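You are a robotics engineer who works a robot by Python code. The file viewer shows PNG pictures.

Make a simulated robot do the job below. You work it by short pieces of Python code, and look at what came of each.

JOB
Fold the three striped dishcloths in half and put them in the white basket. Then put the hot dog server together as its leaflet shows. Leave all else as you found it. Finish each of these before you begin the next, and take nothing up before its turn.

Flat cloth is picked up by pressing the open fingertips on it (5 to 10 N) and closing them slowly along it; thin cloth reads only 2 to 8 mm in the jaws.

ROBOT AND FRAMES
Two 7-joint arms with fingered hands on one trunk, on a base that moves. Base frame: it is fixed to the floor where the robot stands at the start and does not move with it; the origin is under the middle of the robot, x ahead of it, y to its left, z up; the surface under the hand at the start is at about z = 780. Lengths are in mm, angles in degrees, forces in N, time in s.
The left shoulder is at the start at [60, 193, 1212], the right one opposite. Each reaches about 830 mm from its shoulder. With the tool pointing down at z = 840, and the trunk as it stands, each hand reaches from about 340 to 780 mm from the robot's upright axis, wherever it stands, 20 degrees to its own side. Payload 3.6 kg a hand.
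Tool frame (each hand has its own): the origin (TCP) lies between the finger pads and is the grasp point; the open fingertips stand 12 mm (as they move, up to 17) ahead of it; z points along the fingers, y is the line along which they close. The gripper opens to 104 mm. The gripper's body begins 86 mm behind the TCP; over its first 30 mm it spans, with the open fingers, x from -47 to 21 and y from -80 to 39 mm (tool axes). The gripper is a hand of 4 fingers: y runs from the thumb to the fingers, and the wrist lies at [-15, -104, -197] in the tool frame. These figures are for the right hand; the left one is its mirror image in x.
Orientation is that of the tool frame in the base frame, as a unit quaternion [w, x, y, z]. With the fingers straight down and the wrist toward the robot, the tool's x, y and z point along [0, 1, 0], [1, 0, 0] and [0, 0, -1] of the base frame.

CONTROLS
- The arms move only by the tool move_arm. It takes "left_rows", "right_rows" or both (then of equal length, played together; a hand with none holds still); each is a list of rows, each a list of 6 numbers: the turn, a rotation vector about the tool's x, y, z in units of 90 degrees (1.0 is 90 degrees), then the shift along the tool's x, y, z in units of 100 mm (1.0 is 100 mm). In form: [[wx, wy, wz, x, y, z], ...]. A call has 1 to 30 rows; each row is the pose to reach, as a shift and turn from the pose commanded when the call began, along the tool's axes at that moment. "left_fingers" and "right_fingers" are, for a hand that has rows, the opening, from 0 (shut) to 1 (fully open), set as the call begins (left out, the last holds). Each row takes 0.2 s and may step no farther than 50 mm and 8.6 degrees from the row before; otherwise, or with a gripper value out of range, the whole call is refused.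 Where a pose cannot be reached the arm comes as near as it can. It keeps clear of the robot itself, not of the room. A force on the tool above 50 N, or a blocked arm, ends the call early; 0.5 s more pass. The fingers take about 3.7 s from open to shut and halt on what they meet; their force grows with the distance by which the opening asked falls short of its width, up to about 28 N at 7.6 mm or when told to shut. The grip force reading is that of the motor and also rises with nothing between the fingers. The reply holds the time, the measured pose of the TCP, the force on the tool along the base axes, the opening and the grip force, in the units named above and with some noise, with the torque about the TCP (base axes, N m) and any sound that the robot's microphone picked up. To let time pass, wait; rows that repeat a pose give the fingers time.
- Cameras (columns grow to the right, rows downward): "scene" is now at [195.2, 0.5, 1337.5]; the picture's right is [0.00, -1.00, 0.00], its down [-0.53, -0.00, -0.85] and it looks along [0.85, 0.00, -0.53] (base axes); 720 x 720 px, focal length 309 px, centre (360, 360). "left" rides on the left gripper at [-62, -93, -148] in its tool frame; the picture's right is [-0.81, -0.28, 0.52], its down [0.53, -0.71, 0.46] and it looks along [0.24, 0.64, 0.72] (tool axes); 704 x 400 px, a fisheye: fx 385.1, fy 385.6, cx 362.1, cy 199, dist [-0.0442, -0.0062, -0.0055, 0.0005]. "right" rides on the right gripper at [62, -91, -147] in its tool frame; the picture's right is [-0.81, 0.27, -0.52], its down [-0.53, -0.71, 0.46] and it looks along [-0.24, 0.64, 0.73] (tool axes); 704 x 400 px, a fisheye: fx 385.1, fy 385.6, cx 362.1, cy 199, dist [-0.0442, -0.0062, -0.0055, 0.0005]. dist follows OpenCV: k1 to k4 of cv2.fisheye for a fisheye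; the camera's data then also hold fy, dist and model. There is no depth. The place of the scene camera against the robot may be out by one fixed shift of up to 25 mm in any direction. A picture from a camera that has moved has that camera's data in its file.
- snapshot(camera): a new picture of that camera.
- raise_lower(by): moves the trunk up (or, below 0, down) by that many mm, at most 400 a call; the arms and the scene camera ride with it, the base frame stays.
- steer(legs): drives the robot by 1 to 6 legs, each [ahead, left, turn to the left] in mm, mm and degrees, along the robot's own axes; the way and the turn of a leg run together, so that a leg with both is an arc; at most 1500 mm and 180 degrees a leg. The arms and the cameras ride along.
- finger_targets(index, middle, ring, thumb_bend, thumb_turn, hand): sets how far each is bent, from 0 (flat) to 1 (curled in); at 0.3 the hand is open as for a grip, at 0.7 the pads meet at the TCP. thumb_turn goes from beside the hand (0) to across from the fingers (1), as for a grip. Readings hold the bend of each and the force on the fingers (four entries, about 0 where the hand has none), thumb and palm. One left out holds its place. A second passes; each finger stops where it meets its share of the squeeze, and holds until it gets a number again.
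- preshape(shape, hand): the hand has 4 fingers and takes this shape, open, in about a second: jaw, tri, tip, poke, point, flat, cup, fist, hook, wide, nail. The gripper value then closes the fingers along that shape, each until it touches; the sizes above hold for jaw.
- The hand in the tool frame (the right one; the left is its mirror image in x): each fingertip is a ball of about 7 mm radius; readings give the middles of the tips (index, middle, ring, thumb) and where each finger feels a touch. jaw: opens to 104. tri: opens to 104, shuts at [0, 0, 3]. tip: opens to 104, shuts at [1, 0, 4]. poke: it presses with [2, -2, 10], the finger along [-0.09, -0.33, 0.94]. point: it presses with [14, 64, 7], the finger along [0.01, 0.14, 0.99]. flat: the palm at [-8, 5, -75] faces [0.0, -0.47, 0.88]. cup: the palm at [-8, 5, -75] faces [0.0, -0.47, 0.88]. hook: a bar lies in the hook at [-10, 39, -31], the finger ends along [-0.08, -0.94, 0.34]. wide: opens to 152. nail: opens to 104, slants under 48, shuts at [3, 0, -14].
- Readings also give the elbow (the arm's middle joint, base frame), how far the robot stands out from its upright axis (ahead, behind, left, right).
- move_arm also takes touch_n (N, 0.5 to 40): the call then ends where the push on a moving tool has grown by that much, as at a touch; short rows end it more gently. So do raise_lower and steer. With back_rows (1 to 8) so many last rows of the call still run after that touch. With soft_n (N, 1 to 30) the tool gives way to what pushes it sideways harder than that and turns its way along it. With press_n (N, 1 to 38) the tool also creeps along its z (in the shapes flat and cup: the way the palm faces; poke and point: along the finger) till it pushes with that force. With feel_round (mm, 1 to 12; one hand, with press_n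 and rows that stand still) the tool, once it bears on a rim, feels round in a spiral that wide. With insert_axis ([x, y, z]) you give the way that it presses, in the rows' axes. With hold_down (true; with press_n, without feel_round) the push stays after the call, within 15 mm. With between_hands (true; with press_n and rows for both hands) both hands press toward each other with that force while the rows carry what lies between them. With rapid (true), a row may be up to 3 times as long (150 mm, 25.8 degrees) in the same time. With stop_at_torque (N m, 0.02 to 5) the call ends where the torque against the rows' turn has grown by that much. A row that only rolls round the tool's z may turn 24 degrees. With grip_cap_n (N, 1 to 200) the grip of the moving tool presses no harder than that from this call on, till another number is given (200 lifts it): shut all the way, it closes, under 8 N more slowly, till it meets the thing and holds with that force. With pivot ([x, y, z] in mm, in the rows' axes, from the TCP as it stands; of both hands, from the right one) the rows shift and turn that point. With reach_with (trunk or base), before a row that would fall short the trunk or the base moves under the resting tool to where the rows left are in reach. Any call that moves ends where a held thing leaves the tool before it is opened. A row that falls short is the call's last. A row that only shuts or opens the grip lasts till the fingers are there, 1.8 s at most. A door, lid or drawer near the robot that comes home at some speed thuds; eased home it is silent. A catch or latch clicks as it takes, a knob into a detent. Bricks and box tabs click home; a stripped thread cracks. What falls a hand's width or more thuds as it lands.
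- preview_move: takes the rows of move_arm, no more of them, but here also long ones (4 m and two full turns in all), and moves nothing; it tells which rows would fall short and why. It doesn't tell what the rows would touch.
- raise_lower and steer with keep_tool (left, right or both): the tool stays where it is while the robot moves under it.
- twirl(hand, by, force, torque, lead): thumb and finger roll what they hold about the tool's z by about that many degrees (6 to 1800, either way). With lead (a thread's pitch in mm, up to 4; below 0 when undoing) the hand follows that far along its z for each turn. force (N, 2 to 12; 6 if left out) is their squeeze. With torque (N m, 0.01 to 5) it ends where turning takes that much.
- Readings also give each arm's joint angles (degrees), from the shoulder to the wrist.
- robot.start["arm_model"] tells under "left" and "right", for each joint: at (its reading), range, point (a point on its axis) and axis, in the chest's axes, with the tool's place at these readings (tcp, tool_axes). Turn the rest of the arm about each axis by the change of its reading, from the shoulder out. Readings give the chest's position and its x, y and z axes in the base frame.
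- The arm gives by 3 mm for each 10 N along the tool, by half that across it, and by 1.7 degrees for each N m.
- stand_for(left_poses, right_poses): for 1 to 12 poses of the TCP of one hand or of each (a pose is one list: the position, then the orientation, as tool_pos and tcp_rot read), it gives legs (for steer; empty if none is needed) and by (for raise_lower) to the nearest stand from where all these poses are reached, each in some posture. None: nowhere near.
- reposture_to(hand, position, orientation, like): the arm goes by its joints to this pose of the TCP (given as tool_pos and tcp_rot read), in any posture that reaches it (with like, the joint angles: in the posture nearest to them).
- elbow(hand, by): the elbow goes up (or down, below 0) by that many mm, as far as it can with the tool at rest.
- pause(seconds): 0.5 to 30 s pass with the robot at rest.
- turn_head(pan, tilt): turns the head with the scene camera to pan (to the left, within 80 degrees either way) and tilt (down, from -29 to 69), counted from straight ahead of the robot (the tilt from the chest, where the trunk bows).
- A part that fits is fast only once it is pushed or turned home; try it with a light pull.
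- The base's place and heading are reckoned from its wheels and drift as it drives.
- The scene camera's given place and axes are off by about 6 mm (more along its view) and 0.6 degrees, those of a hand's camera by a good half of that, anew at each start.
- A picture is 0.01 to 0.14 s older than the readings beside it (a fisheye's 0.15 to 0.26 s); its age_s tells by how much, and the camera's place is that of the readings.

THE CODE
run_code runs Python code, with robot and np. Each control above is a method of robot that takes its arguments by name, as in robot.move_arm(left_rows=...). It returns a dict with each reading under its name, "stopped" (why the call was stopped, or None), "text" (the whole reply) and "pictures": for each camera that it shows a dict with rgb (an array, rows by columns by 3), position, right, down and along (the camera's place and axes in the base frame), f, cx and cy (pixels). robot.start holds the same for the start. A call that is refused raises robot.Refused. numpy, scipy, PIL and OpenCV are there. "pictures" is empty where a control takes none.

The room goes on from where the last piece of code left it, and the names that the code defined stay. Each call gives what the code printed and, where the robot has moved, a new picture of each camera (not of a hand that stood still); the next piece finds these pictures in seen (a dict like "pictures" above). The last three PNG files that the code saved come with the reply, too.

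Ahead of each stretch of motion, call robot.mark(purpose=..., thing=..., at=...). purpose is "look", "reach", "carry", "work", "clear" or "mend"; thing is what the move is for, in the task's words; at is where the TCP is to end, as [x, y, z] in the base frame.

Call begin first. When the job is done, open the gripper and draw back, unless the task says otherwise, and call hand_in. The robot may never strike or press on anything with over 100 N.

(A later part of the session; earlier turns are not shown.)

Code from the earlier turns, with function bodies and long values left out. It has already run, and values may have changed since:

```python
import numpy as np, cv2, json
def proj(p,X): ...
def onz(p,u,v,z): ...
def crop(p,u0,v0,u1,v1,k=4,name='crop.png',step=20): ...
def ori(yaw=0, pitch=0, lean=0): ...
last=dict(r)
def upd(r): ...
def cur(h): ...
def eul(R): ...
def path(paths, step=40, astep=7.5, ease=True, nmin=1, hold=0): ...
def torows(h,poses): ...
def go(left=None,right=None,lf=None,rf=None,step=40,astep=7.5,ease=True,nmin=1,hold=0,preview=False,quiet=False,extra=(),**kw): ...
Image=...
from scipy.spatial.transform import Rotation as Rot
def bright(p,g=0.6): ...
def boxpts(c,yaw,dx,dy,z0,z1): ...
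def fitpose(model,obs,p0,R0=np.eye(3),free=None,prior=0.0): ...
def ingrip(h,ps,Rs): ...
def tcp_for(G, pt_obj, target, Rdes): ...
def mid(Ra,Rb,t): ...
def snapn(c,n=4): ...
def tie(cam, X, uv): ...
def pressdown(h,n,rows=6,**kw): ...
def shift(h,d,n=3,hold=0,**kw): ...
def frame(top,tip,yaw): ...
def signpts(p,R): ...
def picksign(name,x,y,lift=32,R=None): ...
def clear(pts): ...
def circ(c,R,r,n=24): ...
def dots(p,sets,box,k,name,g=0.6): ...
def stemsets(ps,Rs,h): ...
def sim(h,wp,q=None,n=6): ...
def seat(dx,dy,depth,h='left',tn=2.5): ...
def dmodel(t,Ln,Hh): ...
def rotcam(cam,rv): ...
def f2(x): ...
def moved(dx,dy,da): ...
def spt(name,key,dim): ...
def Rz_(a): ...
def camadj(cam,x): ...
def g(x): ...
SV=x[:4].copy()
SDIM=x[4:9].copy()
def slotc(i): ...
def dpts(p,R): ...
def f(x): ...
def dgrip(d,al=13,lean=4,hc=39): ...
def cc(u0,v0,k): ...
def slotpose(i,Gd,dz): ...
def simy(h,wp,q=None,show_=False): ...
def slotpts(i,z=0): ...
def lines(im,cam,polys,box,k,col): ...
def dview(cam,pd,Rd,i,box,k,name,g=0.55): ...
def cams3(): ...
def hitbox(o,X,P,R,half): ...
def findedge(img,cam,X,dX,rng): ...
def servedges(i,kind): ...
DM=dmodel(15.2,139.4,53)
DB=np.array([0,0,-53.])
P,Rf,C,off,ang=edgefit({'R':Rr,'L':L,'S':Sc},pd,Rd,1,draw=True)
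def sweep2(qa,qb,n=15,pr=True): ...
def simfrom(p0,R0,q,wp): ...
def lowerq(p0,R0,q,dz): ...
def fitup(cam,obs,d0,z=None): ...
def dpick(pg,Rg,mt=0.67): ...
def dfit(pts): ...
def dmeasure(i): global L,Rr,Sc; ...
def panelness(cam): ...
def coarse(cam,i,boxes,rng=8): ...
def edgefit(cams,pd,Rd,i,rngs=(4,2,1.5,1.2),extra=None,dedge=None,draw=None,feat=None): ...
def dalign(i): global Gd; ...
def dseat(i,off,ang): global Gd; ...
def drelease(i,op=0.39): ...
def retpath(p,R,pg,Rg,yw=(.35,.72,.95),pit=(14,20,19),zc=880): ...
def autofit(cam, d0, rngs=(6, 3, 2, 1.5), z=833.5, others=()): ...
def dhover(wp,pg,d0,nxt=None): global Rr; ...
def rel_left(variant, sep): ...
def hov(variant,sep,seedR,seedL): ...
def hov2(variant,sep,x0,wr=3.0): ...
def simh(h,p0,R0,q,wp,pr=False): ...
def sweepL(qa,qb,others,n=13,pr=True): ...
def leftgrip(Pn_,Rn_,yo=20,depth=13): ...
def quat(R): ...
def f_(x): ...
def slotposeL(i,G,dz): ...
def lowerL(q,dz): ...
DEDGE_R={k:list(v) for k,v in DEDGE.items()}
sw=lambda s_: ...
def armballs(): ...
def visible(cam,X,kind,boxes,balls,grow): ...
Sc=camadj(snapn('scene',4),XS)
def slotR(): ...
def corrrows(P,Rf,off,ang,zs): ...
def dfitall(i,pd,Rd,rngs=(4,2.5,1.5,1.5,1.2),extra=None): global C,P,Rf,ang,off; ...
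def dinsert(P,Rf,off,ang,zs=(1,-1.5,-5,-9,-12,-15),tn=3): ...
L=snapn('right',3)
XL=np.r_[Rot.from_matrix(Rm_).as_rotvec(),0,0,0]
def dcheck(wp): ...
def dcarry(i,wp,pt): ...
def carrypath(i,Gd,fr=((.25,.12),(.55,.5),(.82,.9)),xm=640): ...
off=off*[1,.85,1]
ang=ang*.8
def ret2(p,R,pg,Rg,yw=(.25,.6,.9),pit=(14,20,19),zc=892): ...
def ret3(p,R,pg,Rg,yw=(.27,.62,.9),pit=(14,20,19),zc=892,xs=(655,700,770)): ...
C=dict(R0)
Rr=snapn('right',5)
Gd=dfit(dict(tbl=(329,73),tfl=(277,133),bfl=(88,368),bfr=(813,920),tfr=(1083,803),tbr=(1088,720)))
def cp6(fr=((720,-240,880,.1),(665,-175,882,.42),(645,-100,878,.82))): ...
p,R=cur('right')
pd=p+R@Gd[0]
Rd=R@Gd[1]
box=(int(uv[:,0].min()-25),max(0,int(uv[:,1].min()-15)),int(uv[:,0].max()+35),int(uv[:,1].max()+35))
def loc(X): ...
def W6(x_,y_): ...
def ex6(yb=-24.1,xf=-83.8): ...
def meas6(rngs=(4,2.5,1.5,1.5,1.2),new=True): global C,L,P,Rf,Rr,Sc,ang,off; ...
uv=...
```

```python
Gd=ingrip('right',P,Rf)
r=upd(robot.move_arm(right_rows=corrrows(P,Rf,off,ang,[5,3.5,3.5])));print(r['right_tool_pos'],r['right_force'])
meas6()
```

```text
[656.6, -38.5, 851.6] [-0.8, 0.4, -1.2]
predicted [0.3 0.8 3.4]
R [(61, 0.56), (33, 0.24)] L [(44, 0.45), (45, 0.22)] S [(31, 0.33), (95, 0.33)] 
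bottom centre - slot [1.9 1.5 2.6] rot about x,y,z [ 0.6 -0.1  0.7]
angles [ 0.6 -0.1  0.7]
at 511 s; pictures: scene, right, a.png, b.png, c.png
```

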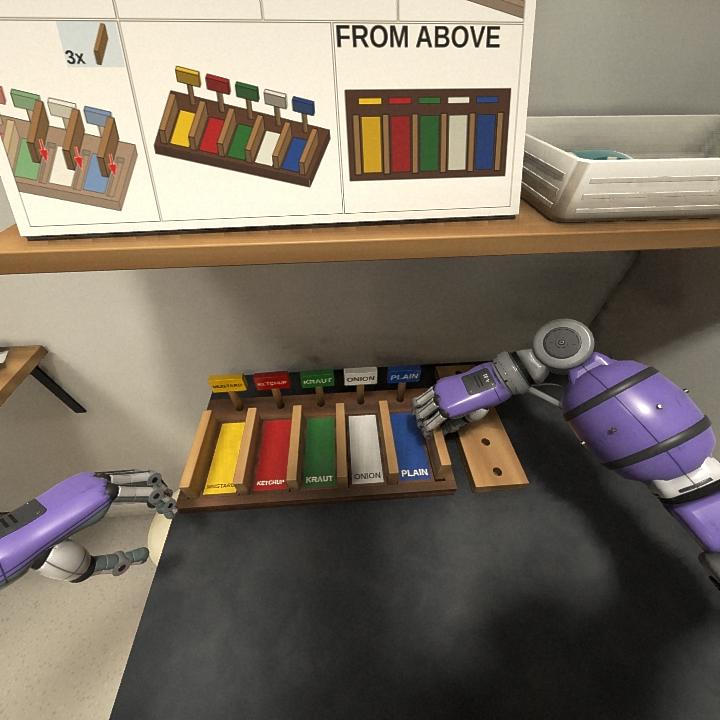

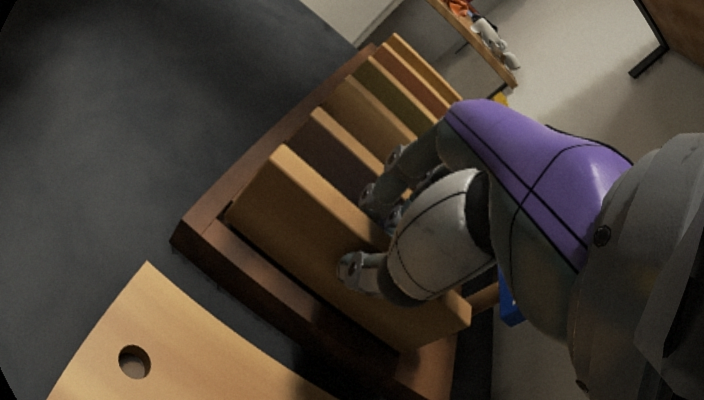

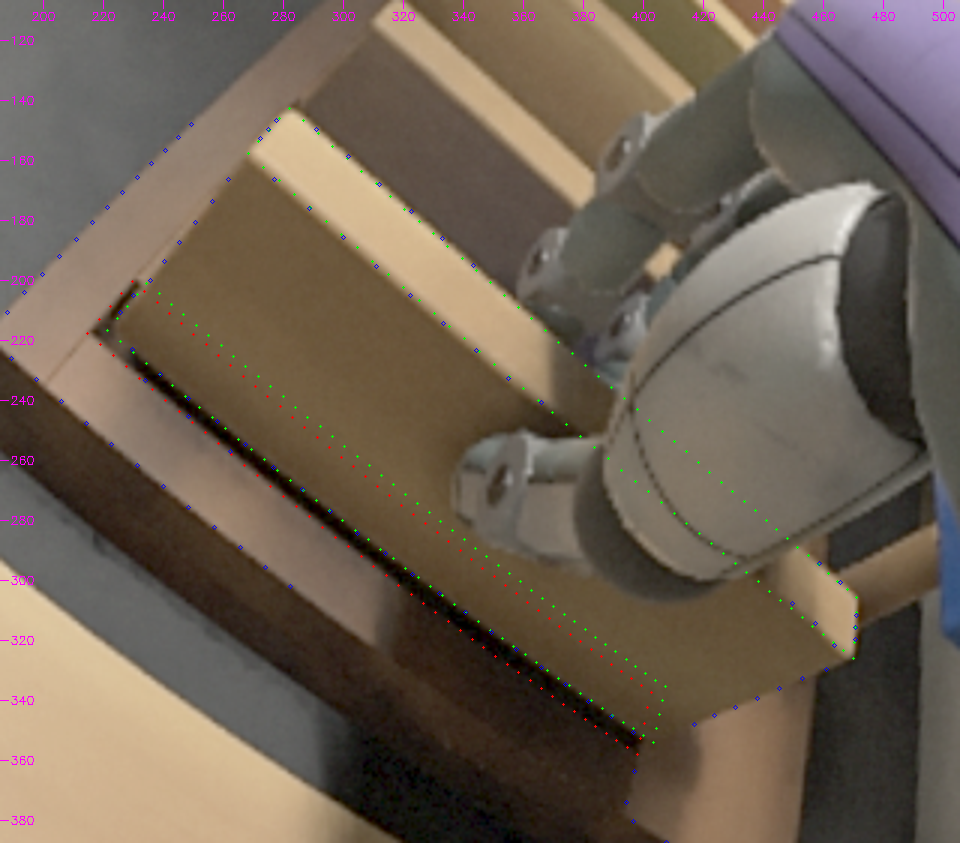

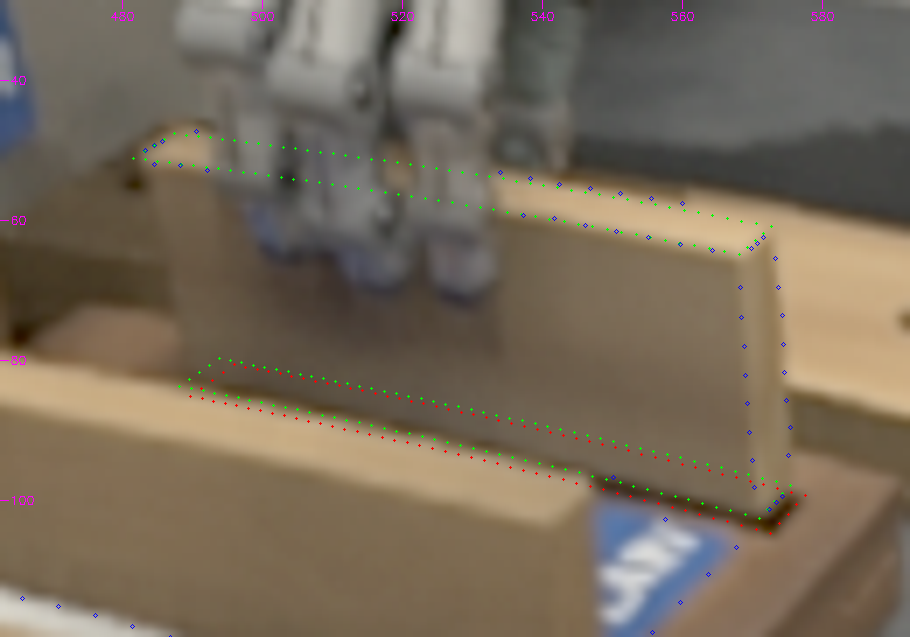

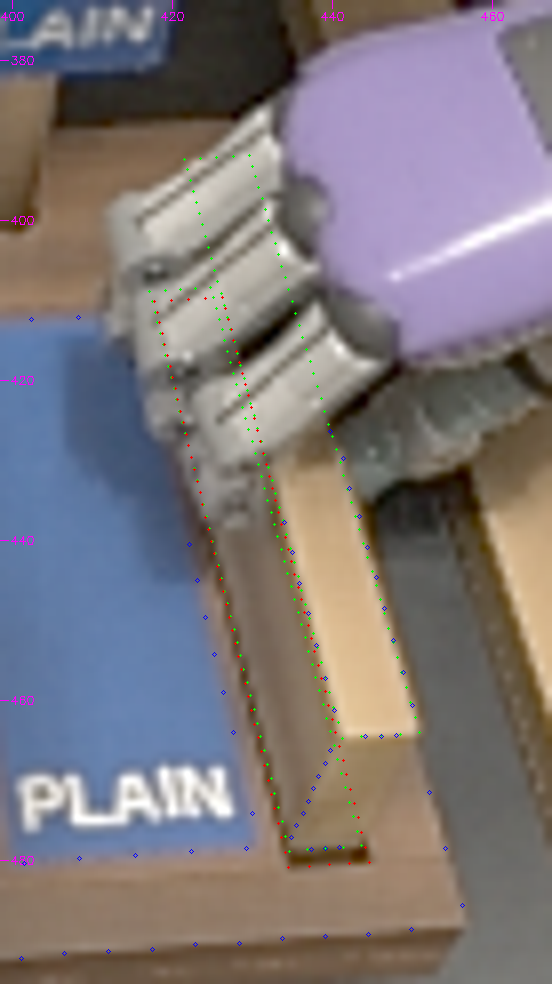

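```python
Gd=ingrip('right',P,Rf);p,R=cur('right')
robot.mark(purpose='carry',thing='divider',at=[float(round(p[0]-2)),float(round(p[1]-1)),float(round(p[2]-15))])
dinsert(P,Rf,off,ang,zs=(1.8,0,-2,-5,-9,-12,-15));p,R=cur('right');pd=p+R@Gd[0];Rd=R@Gd[1];d=pd+Rd@DB-slotc(6);print('bottom - slot',d)
Rr=snapn('right',3);L=camadj(snapn('left',3),XL)
dview(Rr,pd,Rd,6,(170,130,490,400),3,'a.png');uv=proj(L,pd).astype(int);dview(L,pd,Rd,6,(uv[0]-55,max(0,uv[1]-50),min(704,uv[0]+65),uv[1]+85),6,'b.png')
```

```text
stopped in row 7 (right hand): the force on the tool changed by as much as was asked; the commanded pose now lies on the row's line, as far along as the tool got [654.4, -39.7, 836.9] [-1.0, 0.4, -0.2] [-0.03, -0.13, -0.1] [11.8, 7.3, 0.0, 0.1, 19.0, 0.0] None
bottom - slot [ -0.2  -0.2 -12.2]
at 513 s; pictures: scene, right, a.png, b.png
```

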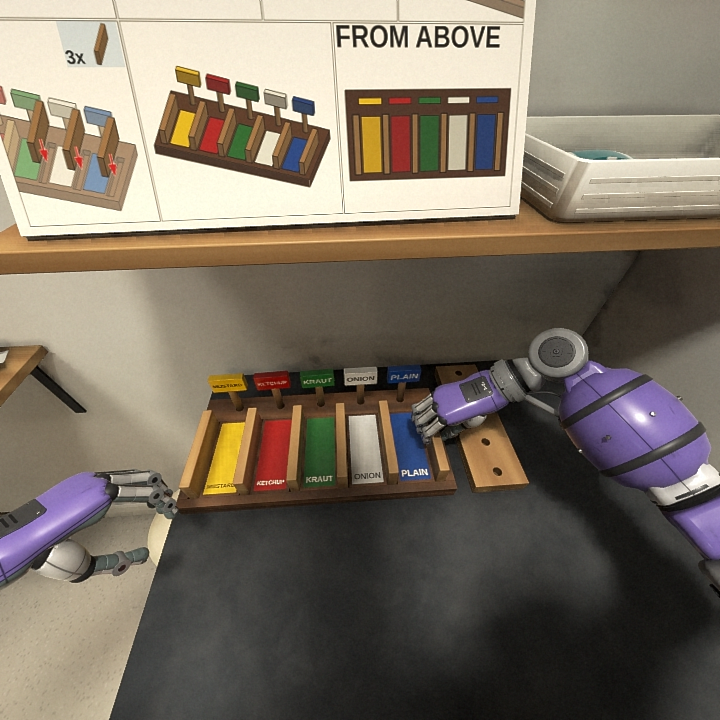

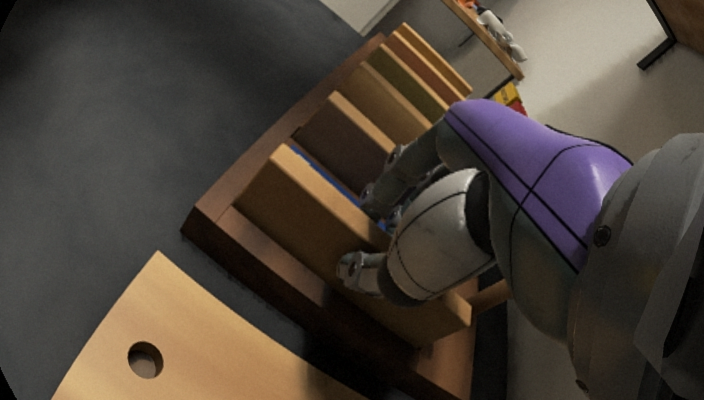

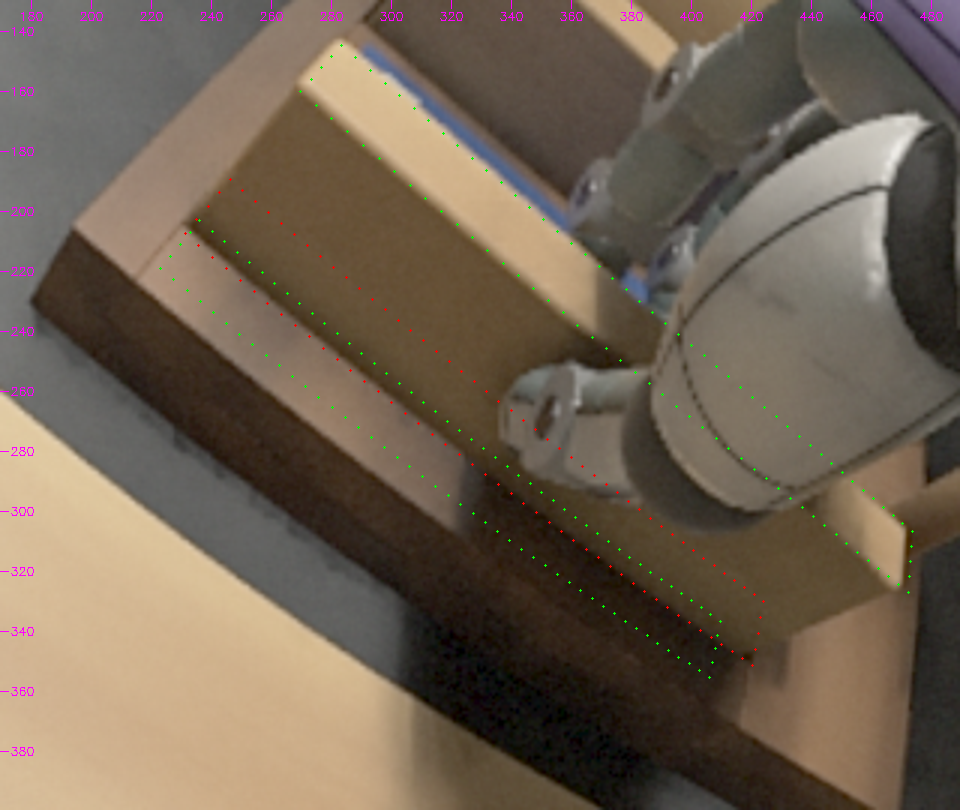

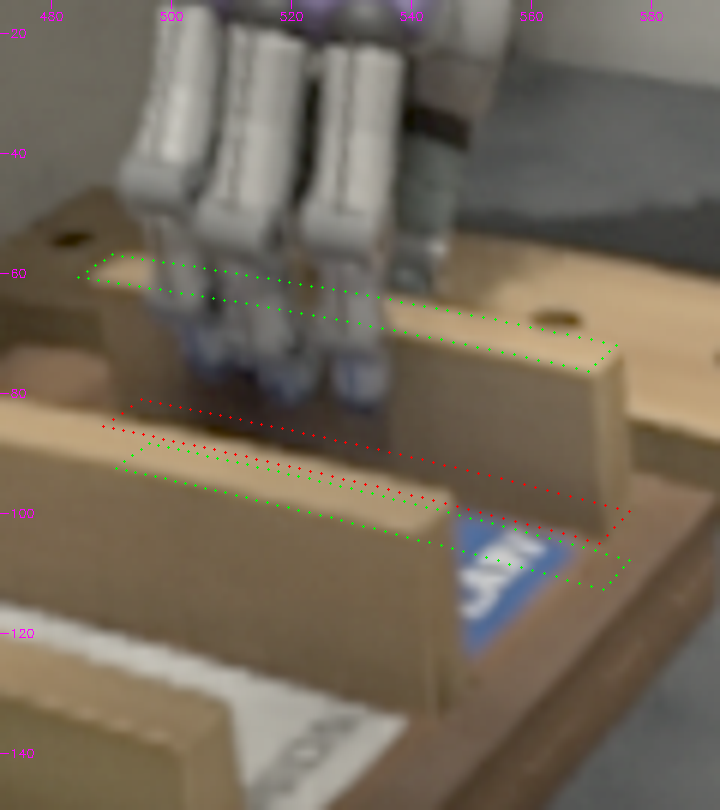

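```python
drelease(6)
p,R=cur('right');print(p,eul(R))
for e,yw in [((560,-70,925),50),((550,-50,925),45),((545,-80,925),35)]:
    wp=[(p+[0,0,18],R),(p+[-3,-2,44],R),(((p[0]+e[0])/2,(p[1]+e[1])/2,910),ori((95+yw)/2,14,5)),(e,ori(yw,15,5))]
    q=simy('right',wp)
```

```text
t 513.8 None pos [654.4, -39.9, 836.9] F [-1.1, 0.5, -0.4] M [-0.01, -0.14, -0.1] w 22.1 ff [0.0, 0.0, 0.0, 0.0, 0.0, 0.0] {'right_mean force': [-1.03, 0.55, 0.06]}
[29.5, 40.6, -3.5, 100.2, 86.3, -81.8, -75.1] [389.0, -264.0, 979.0]
[654.4 -39.9 836.9] [94.6 11.   5.8]
9 rows; elbow ymin -287 hand ymin -252 shelf 53.0 err 5.6 q [ -6.  25.  32. 144.  67. -74. -34.] elb [ 212. -242.  960.]
9 rows; elbow ymin -284 hand ymin -241 shelf 53.0 err 24.8 q [  7.   2.  35. 144.  58. -93. -44.] elb [ 235. -121.  909.]
11 rows; elbow ymin -287 hand ymin -250 shelf 55.0 err 32.7 q [  28.  -20.   60.  144.   45. -115.  -63.] elb [315.   9. 912.]
at 514 s; pictures: scene, right
```

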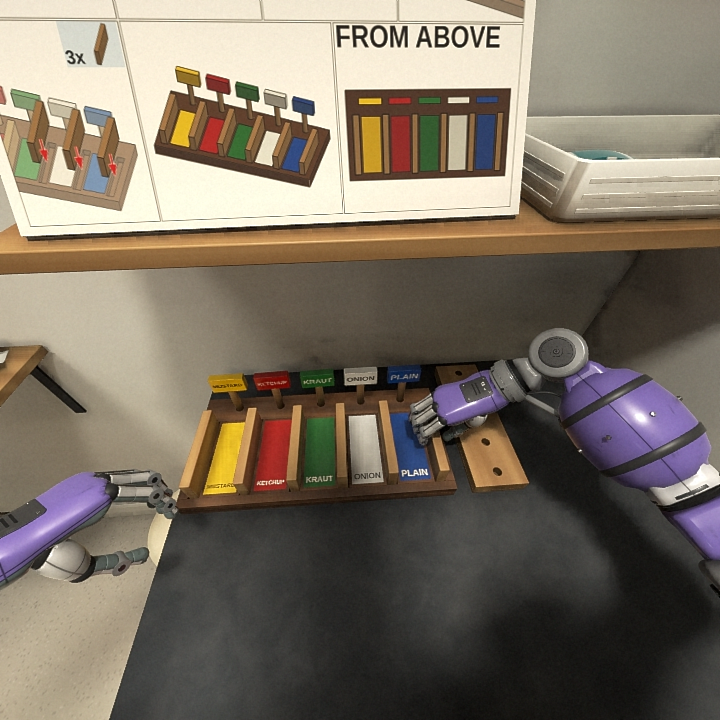

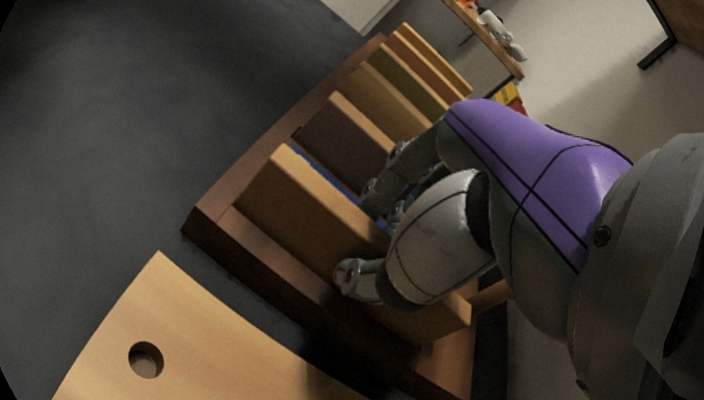

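```python
e,yw=(585,-140,915),48
wp=[(p+[0,0,18],R),(p+[-3,-2,44],R),((618,-88,905),ori(72,13,5)),(e,ori(yw,15,5))]
q=simy('right',wp)
t=robot.preview_move(right_rows=torows('right',path({'right':wp},28,6)['right']))['text'];print(t)
assert 'every row is in reach' in t
robot.mark(purpose='clear',thing='hot dog server',at=[float(v) for v in e])
r=go(right=wp,step=28,astep=6,hold=1,quiet=True,rf=0.45);print(r['stopped'],r['right_tool_pos'],r['right_force'],r['right_width'],r['right_elbow'])
Sc=snapn('scene',5);crop(bright(Sc,0.7),165,350,545,520,3,'a.png');crop(Sc,0,10,530,230,2,'b.png')
Lf=snapn('left',4);crop(bright(Lf,0.7),200,0,704,330,2,'c.png');
```

```text
9 rows; elbow ymin -292 hand ymin -308 shelf 54.0 err 0.0 q [ -7.  28.  41. 134.  76. -73. -42.] elb [ 215. -261.  973.]
every row is in reach
right fingertips at the last pose, as now bent (base frame): [[602.0, -111.0, 919.0], [612.0, -126.0, 919.0], [629.0, -130.0, 926.0], [569.0, -156.0, 906.0]]
None [584.9, -140.0, 915.5] [-0.5, 0.5, -0.4] 46.5 [212.0, -273.0, 984.0]
at 517 s; pictures: scene, right, a.png, b.png, c.png
```

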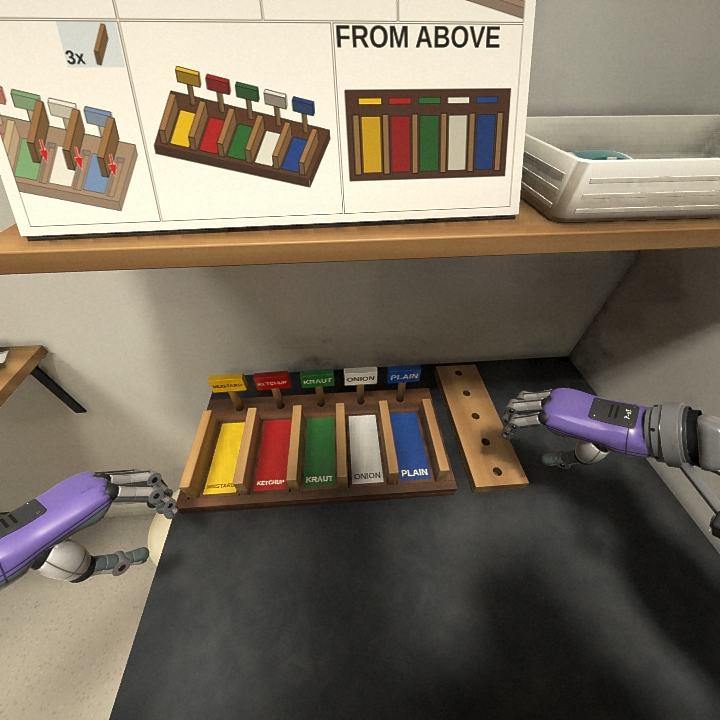

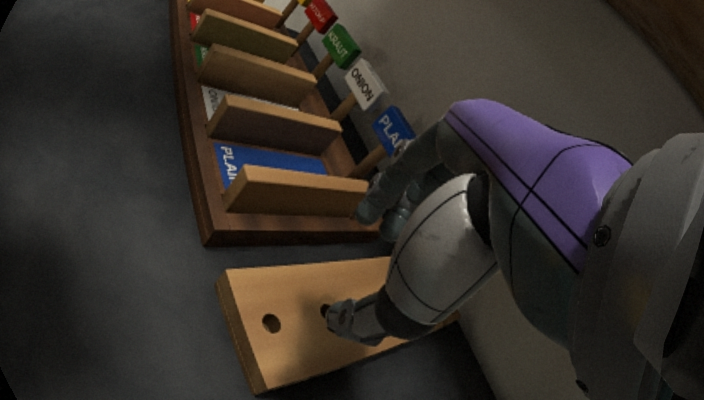

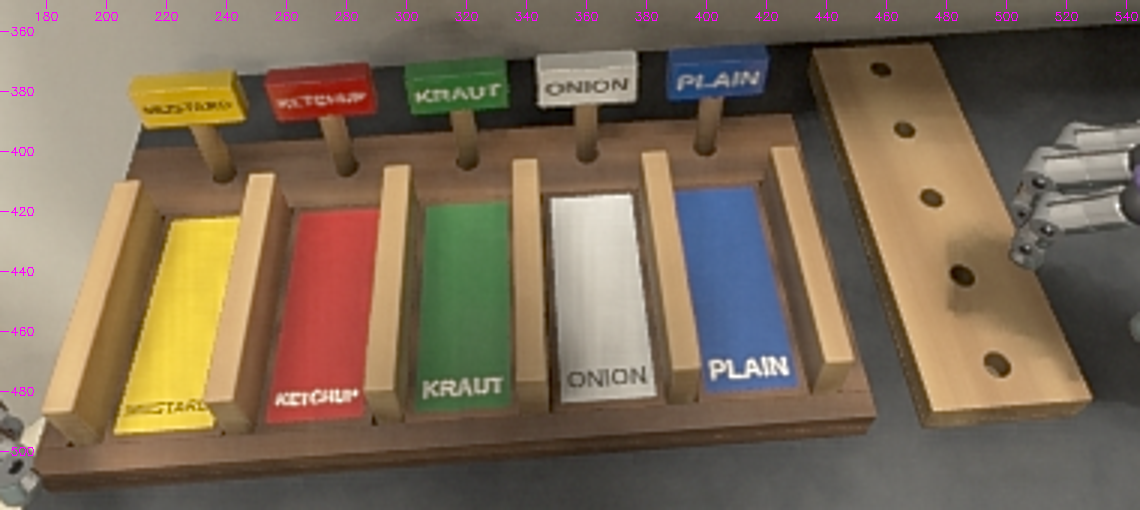

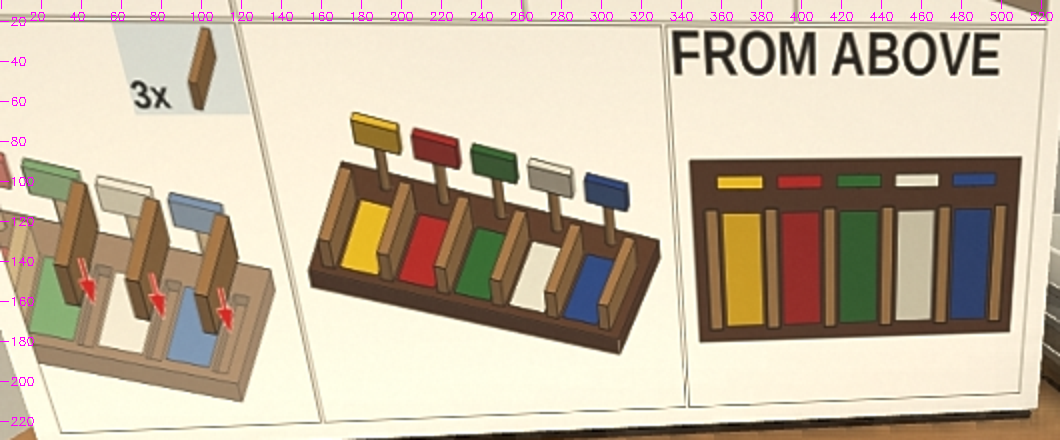

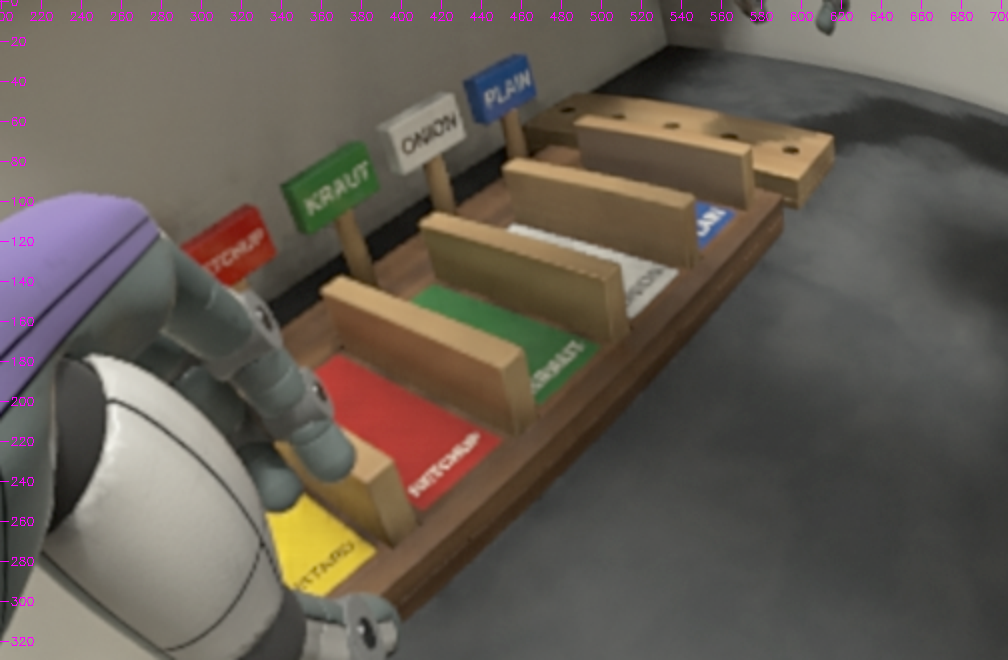

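```python
Rr,L,Sc=cams3()
def ov(cam,box,k,name):
    im=crop(bright(cam,0.7),*box,k,None,20)
    for i in range(1,7):
        c=slotc(i)+[0,0,53-12.3];Rd=Rz_(90+SV[3])
        lines(im,cam,[[c+Rd@DM[q] for q in ('tfl','tbl','tbr','tfr')]],box,k,(0,255,0))
    Image.fromarray(im).save(name)
ov(Sc,(170,385,470,515),4,'a.png');ov(L,(320,40,620,290),4,'b.png');ov(Rr,(160,0,400,250),4,'c.png')
print(last['left_tool_pos'],last['left_width'],last['right_tool_pos'],last['right_width'])
```

```text
[510.5, 346.0, 925.2] 33.6 [584.9, -140.0, 915.5] 46.5
at 517 s; pictures: a.png, b.png, c.png
```

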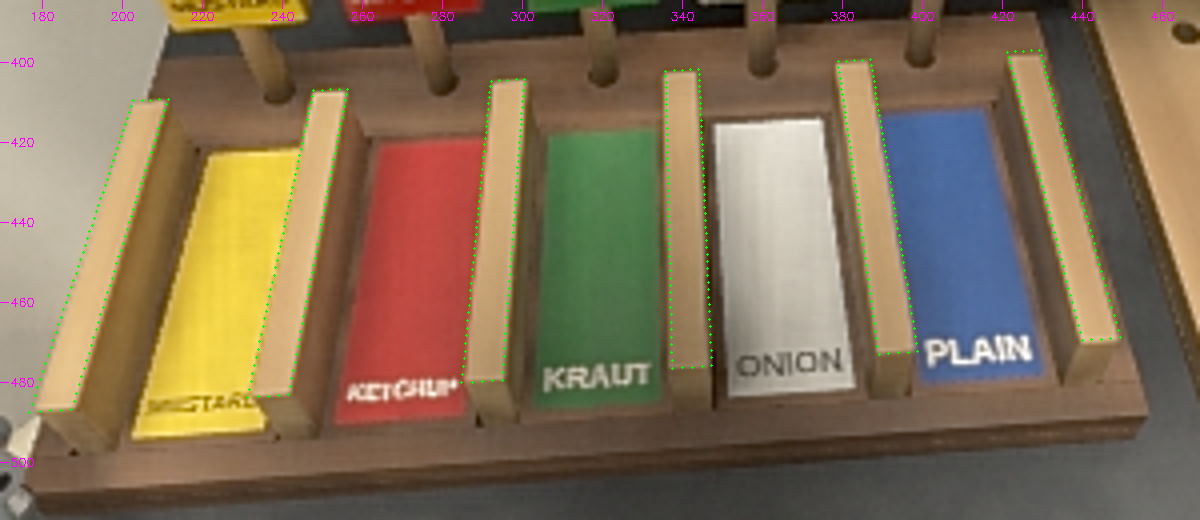

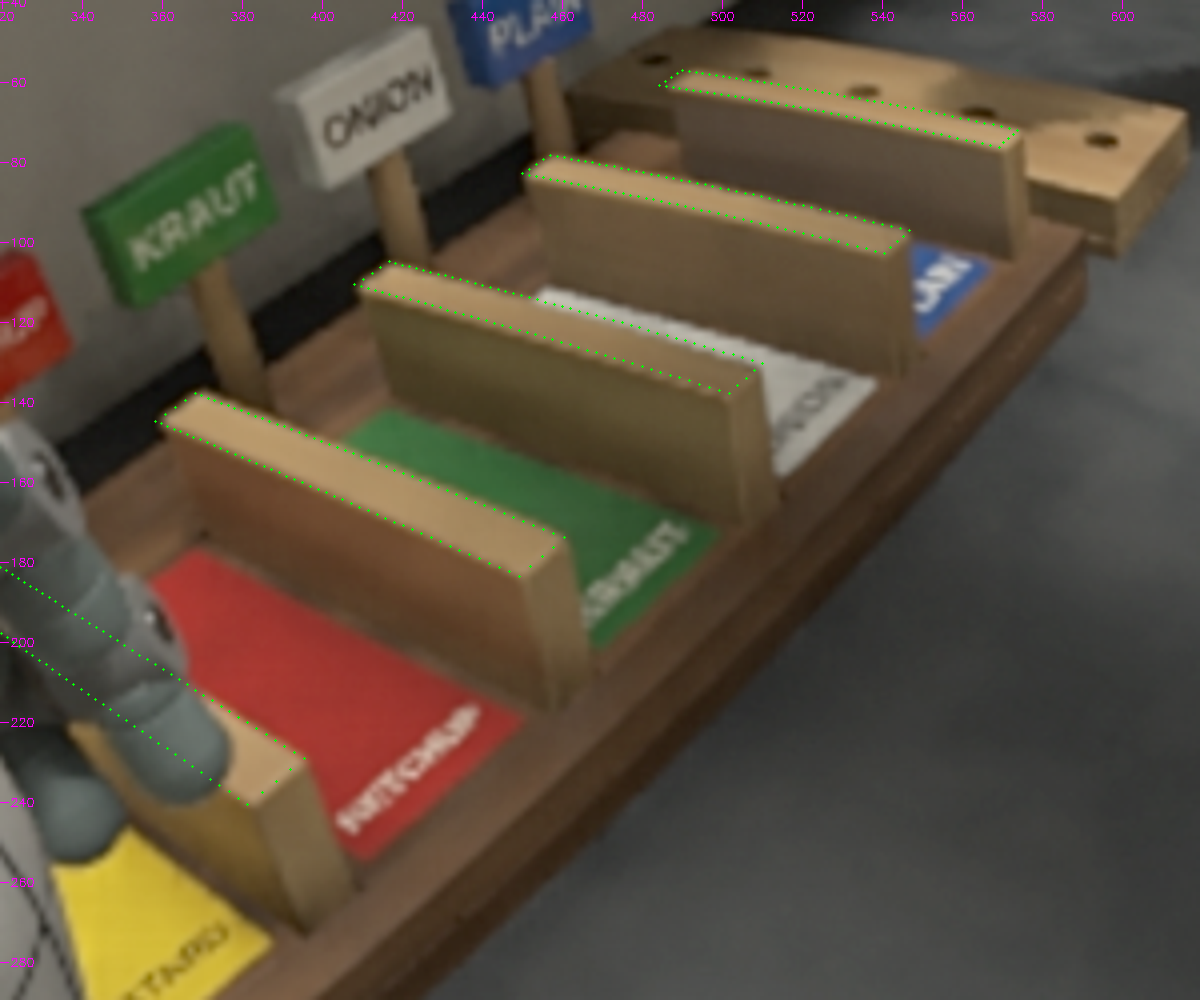

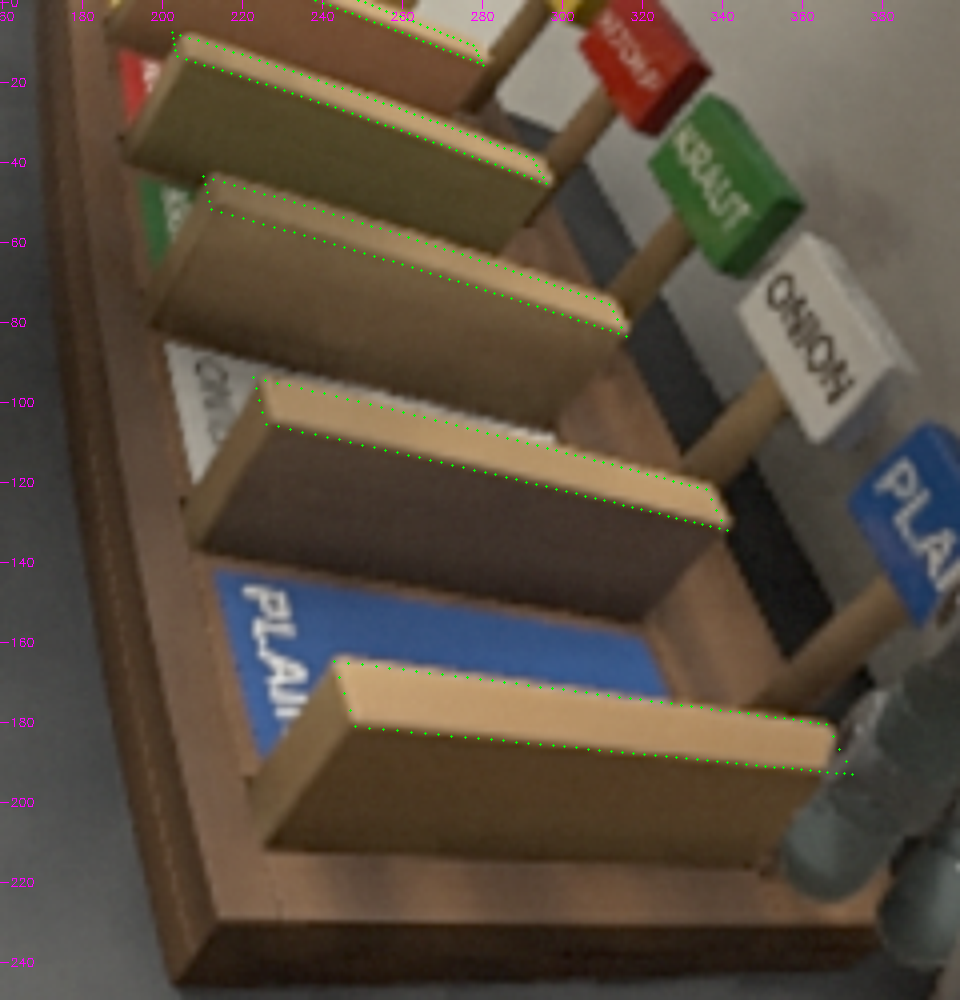

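Request:
hand_in()

```text
Handed in.
```

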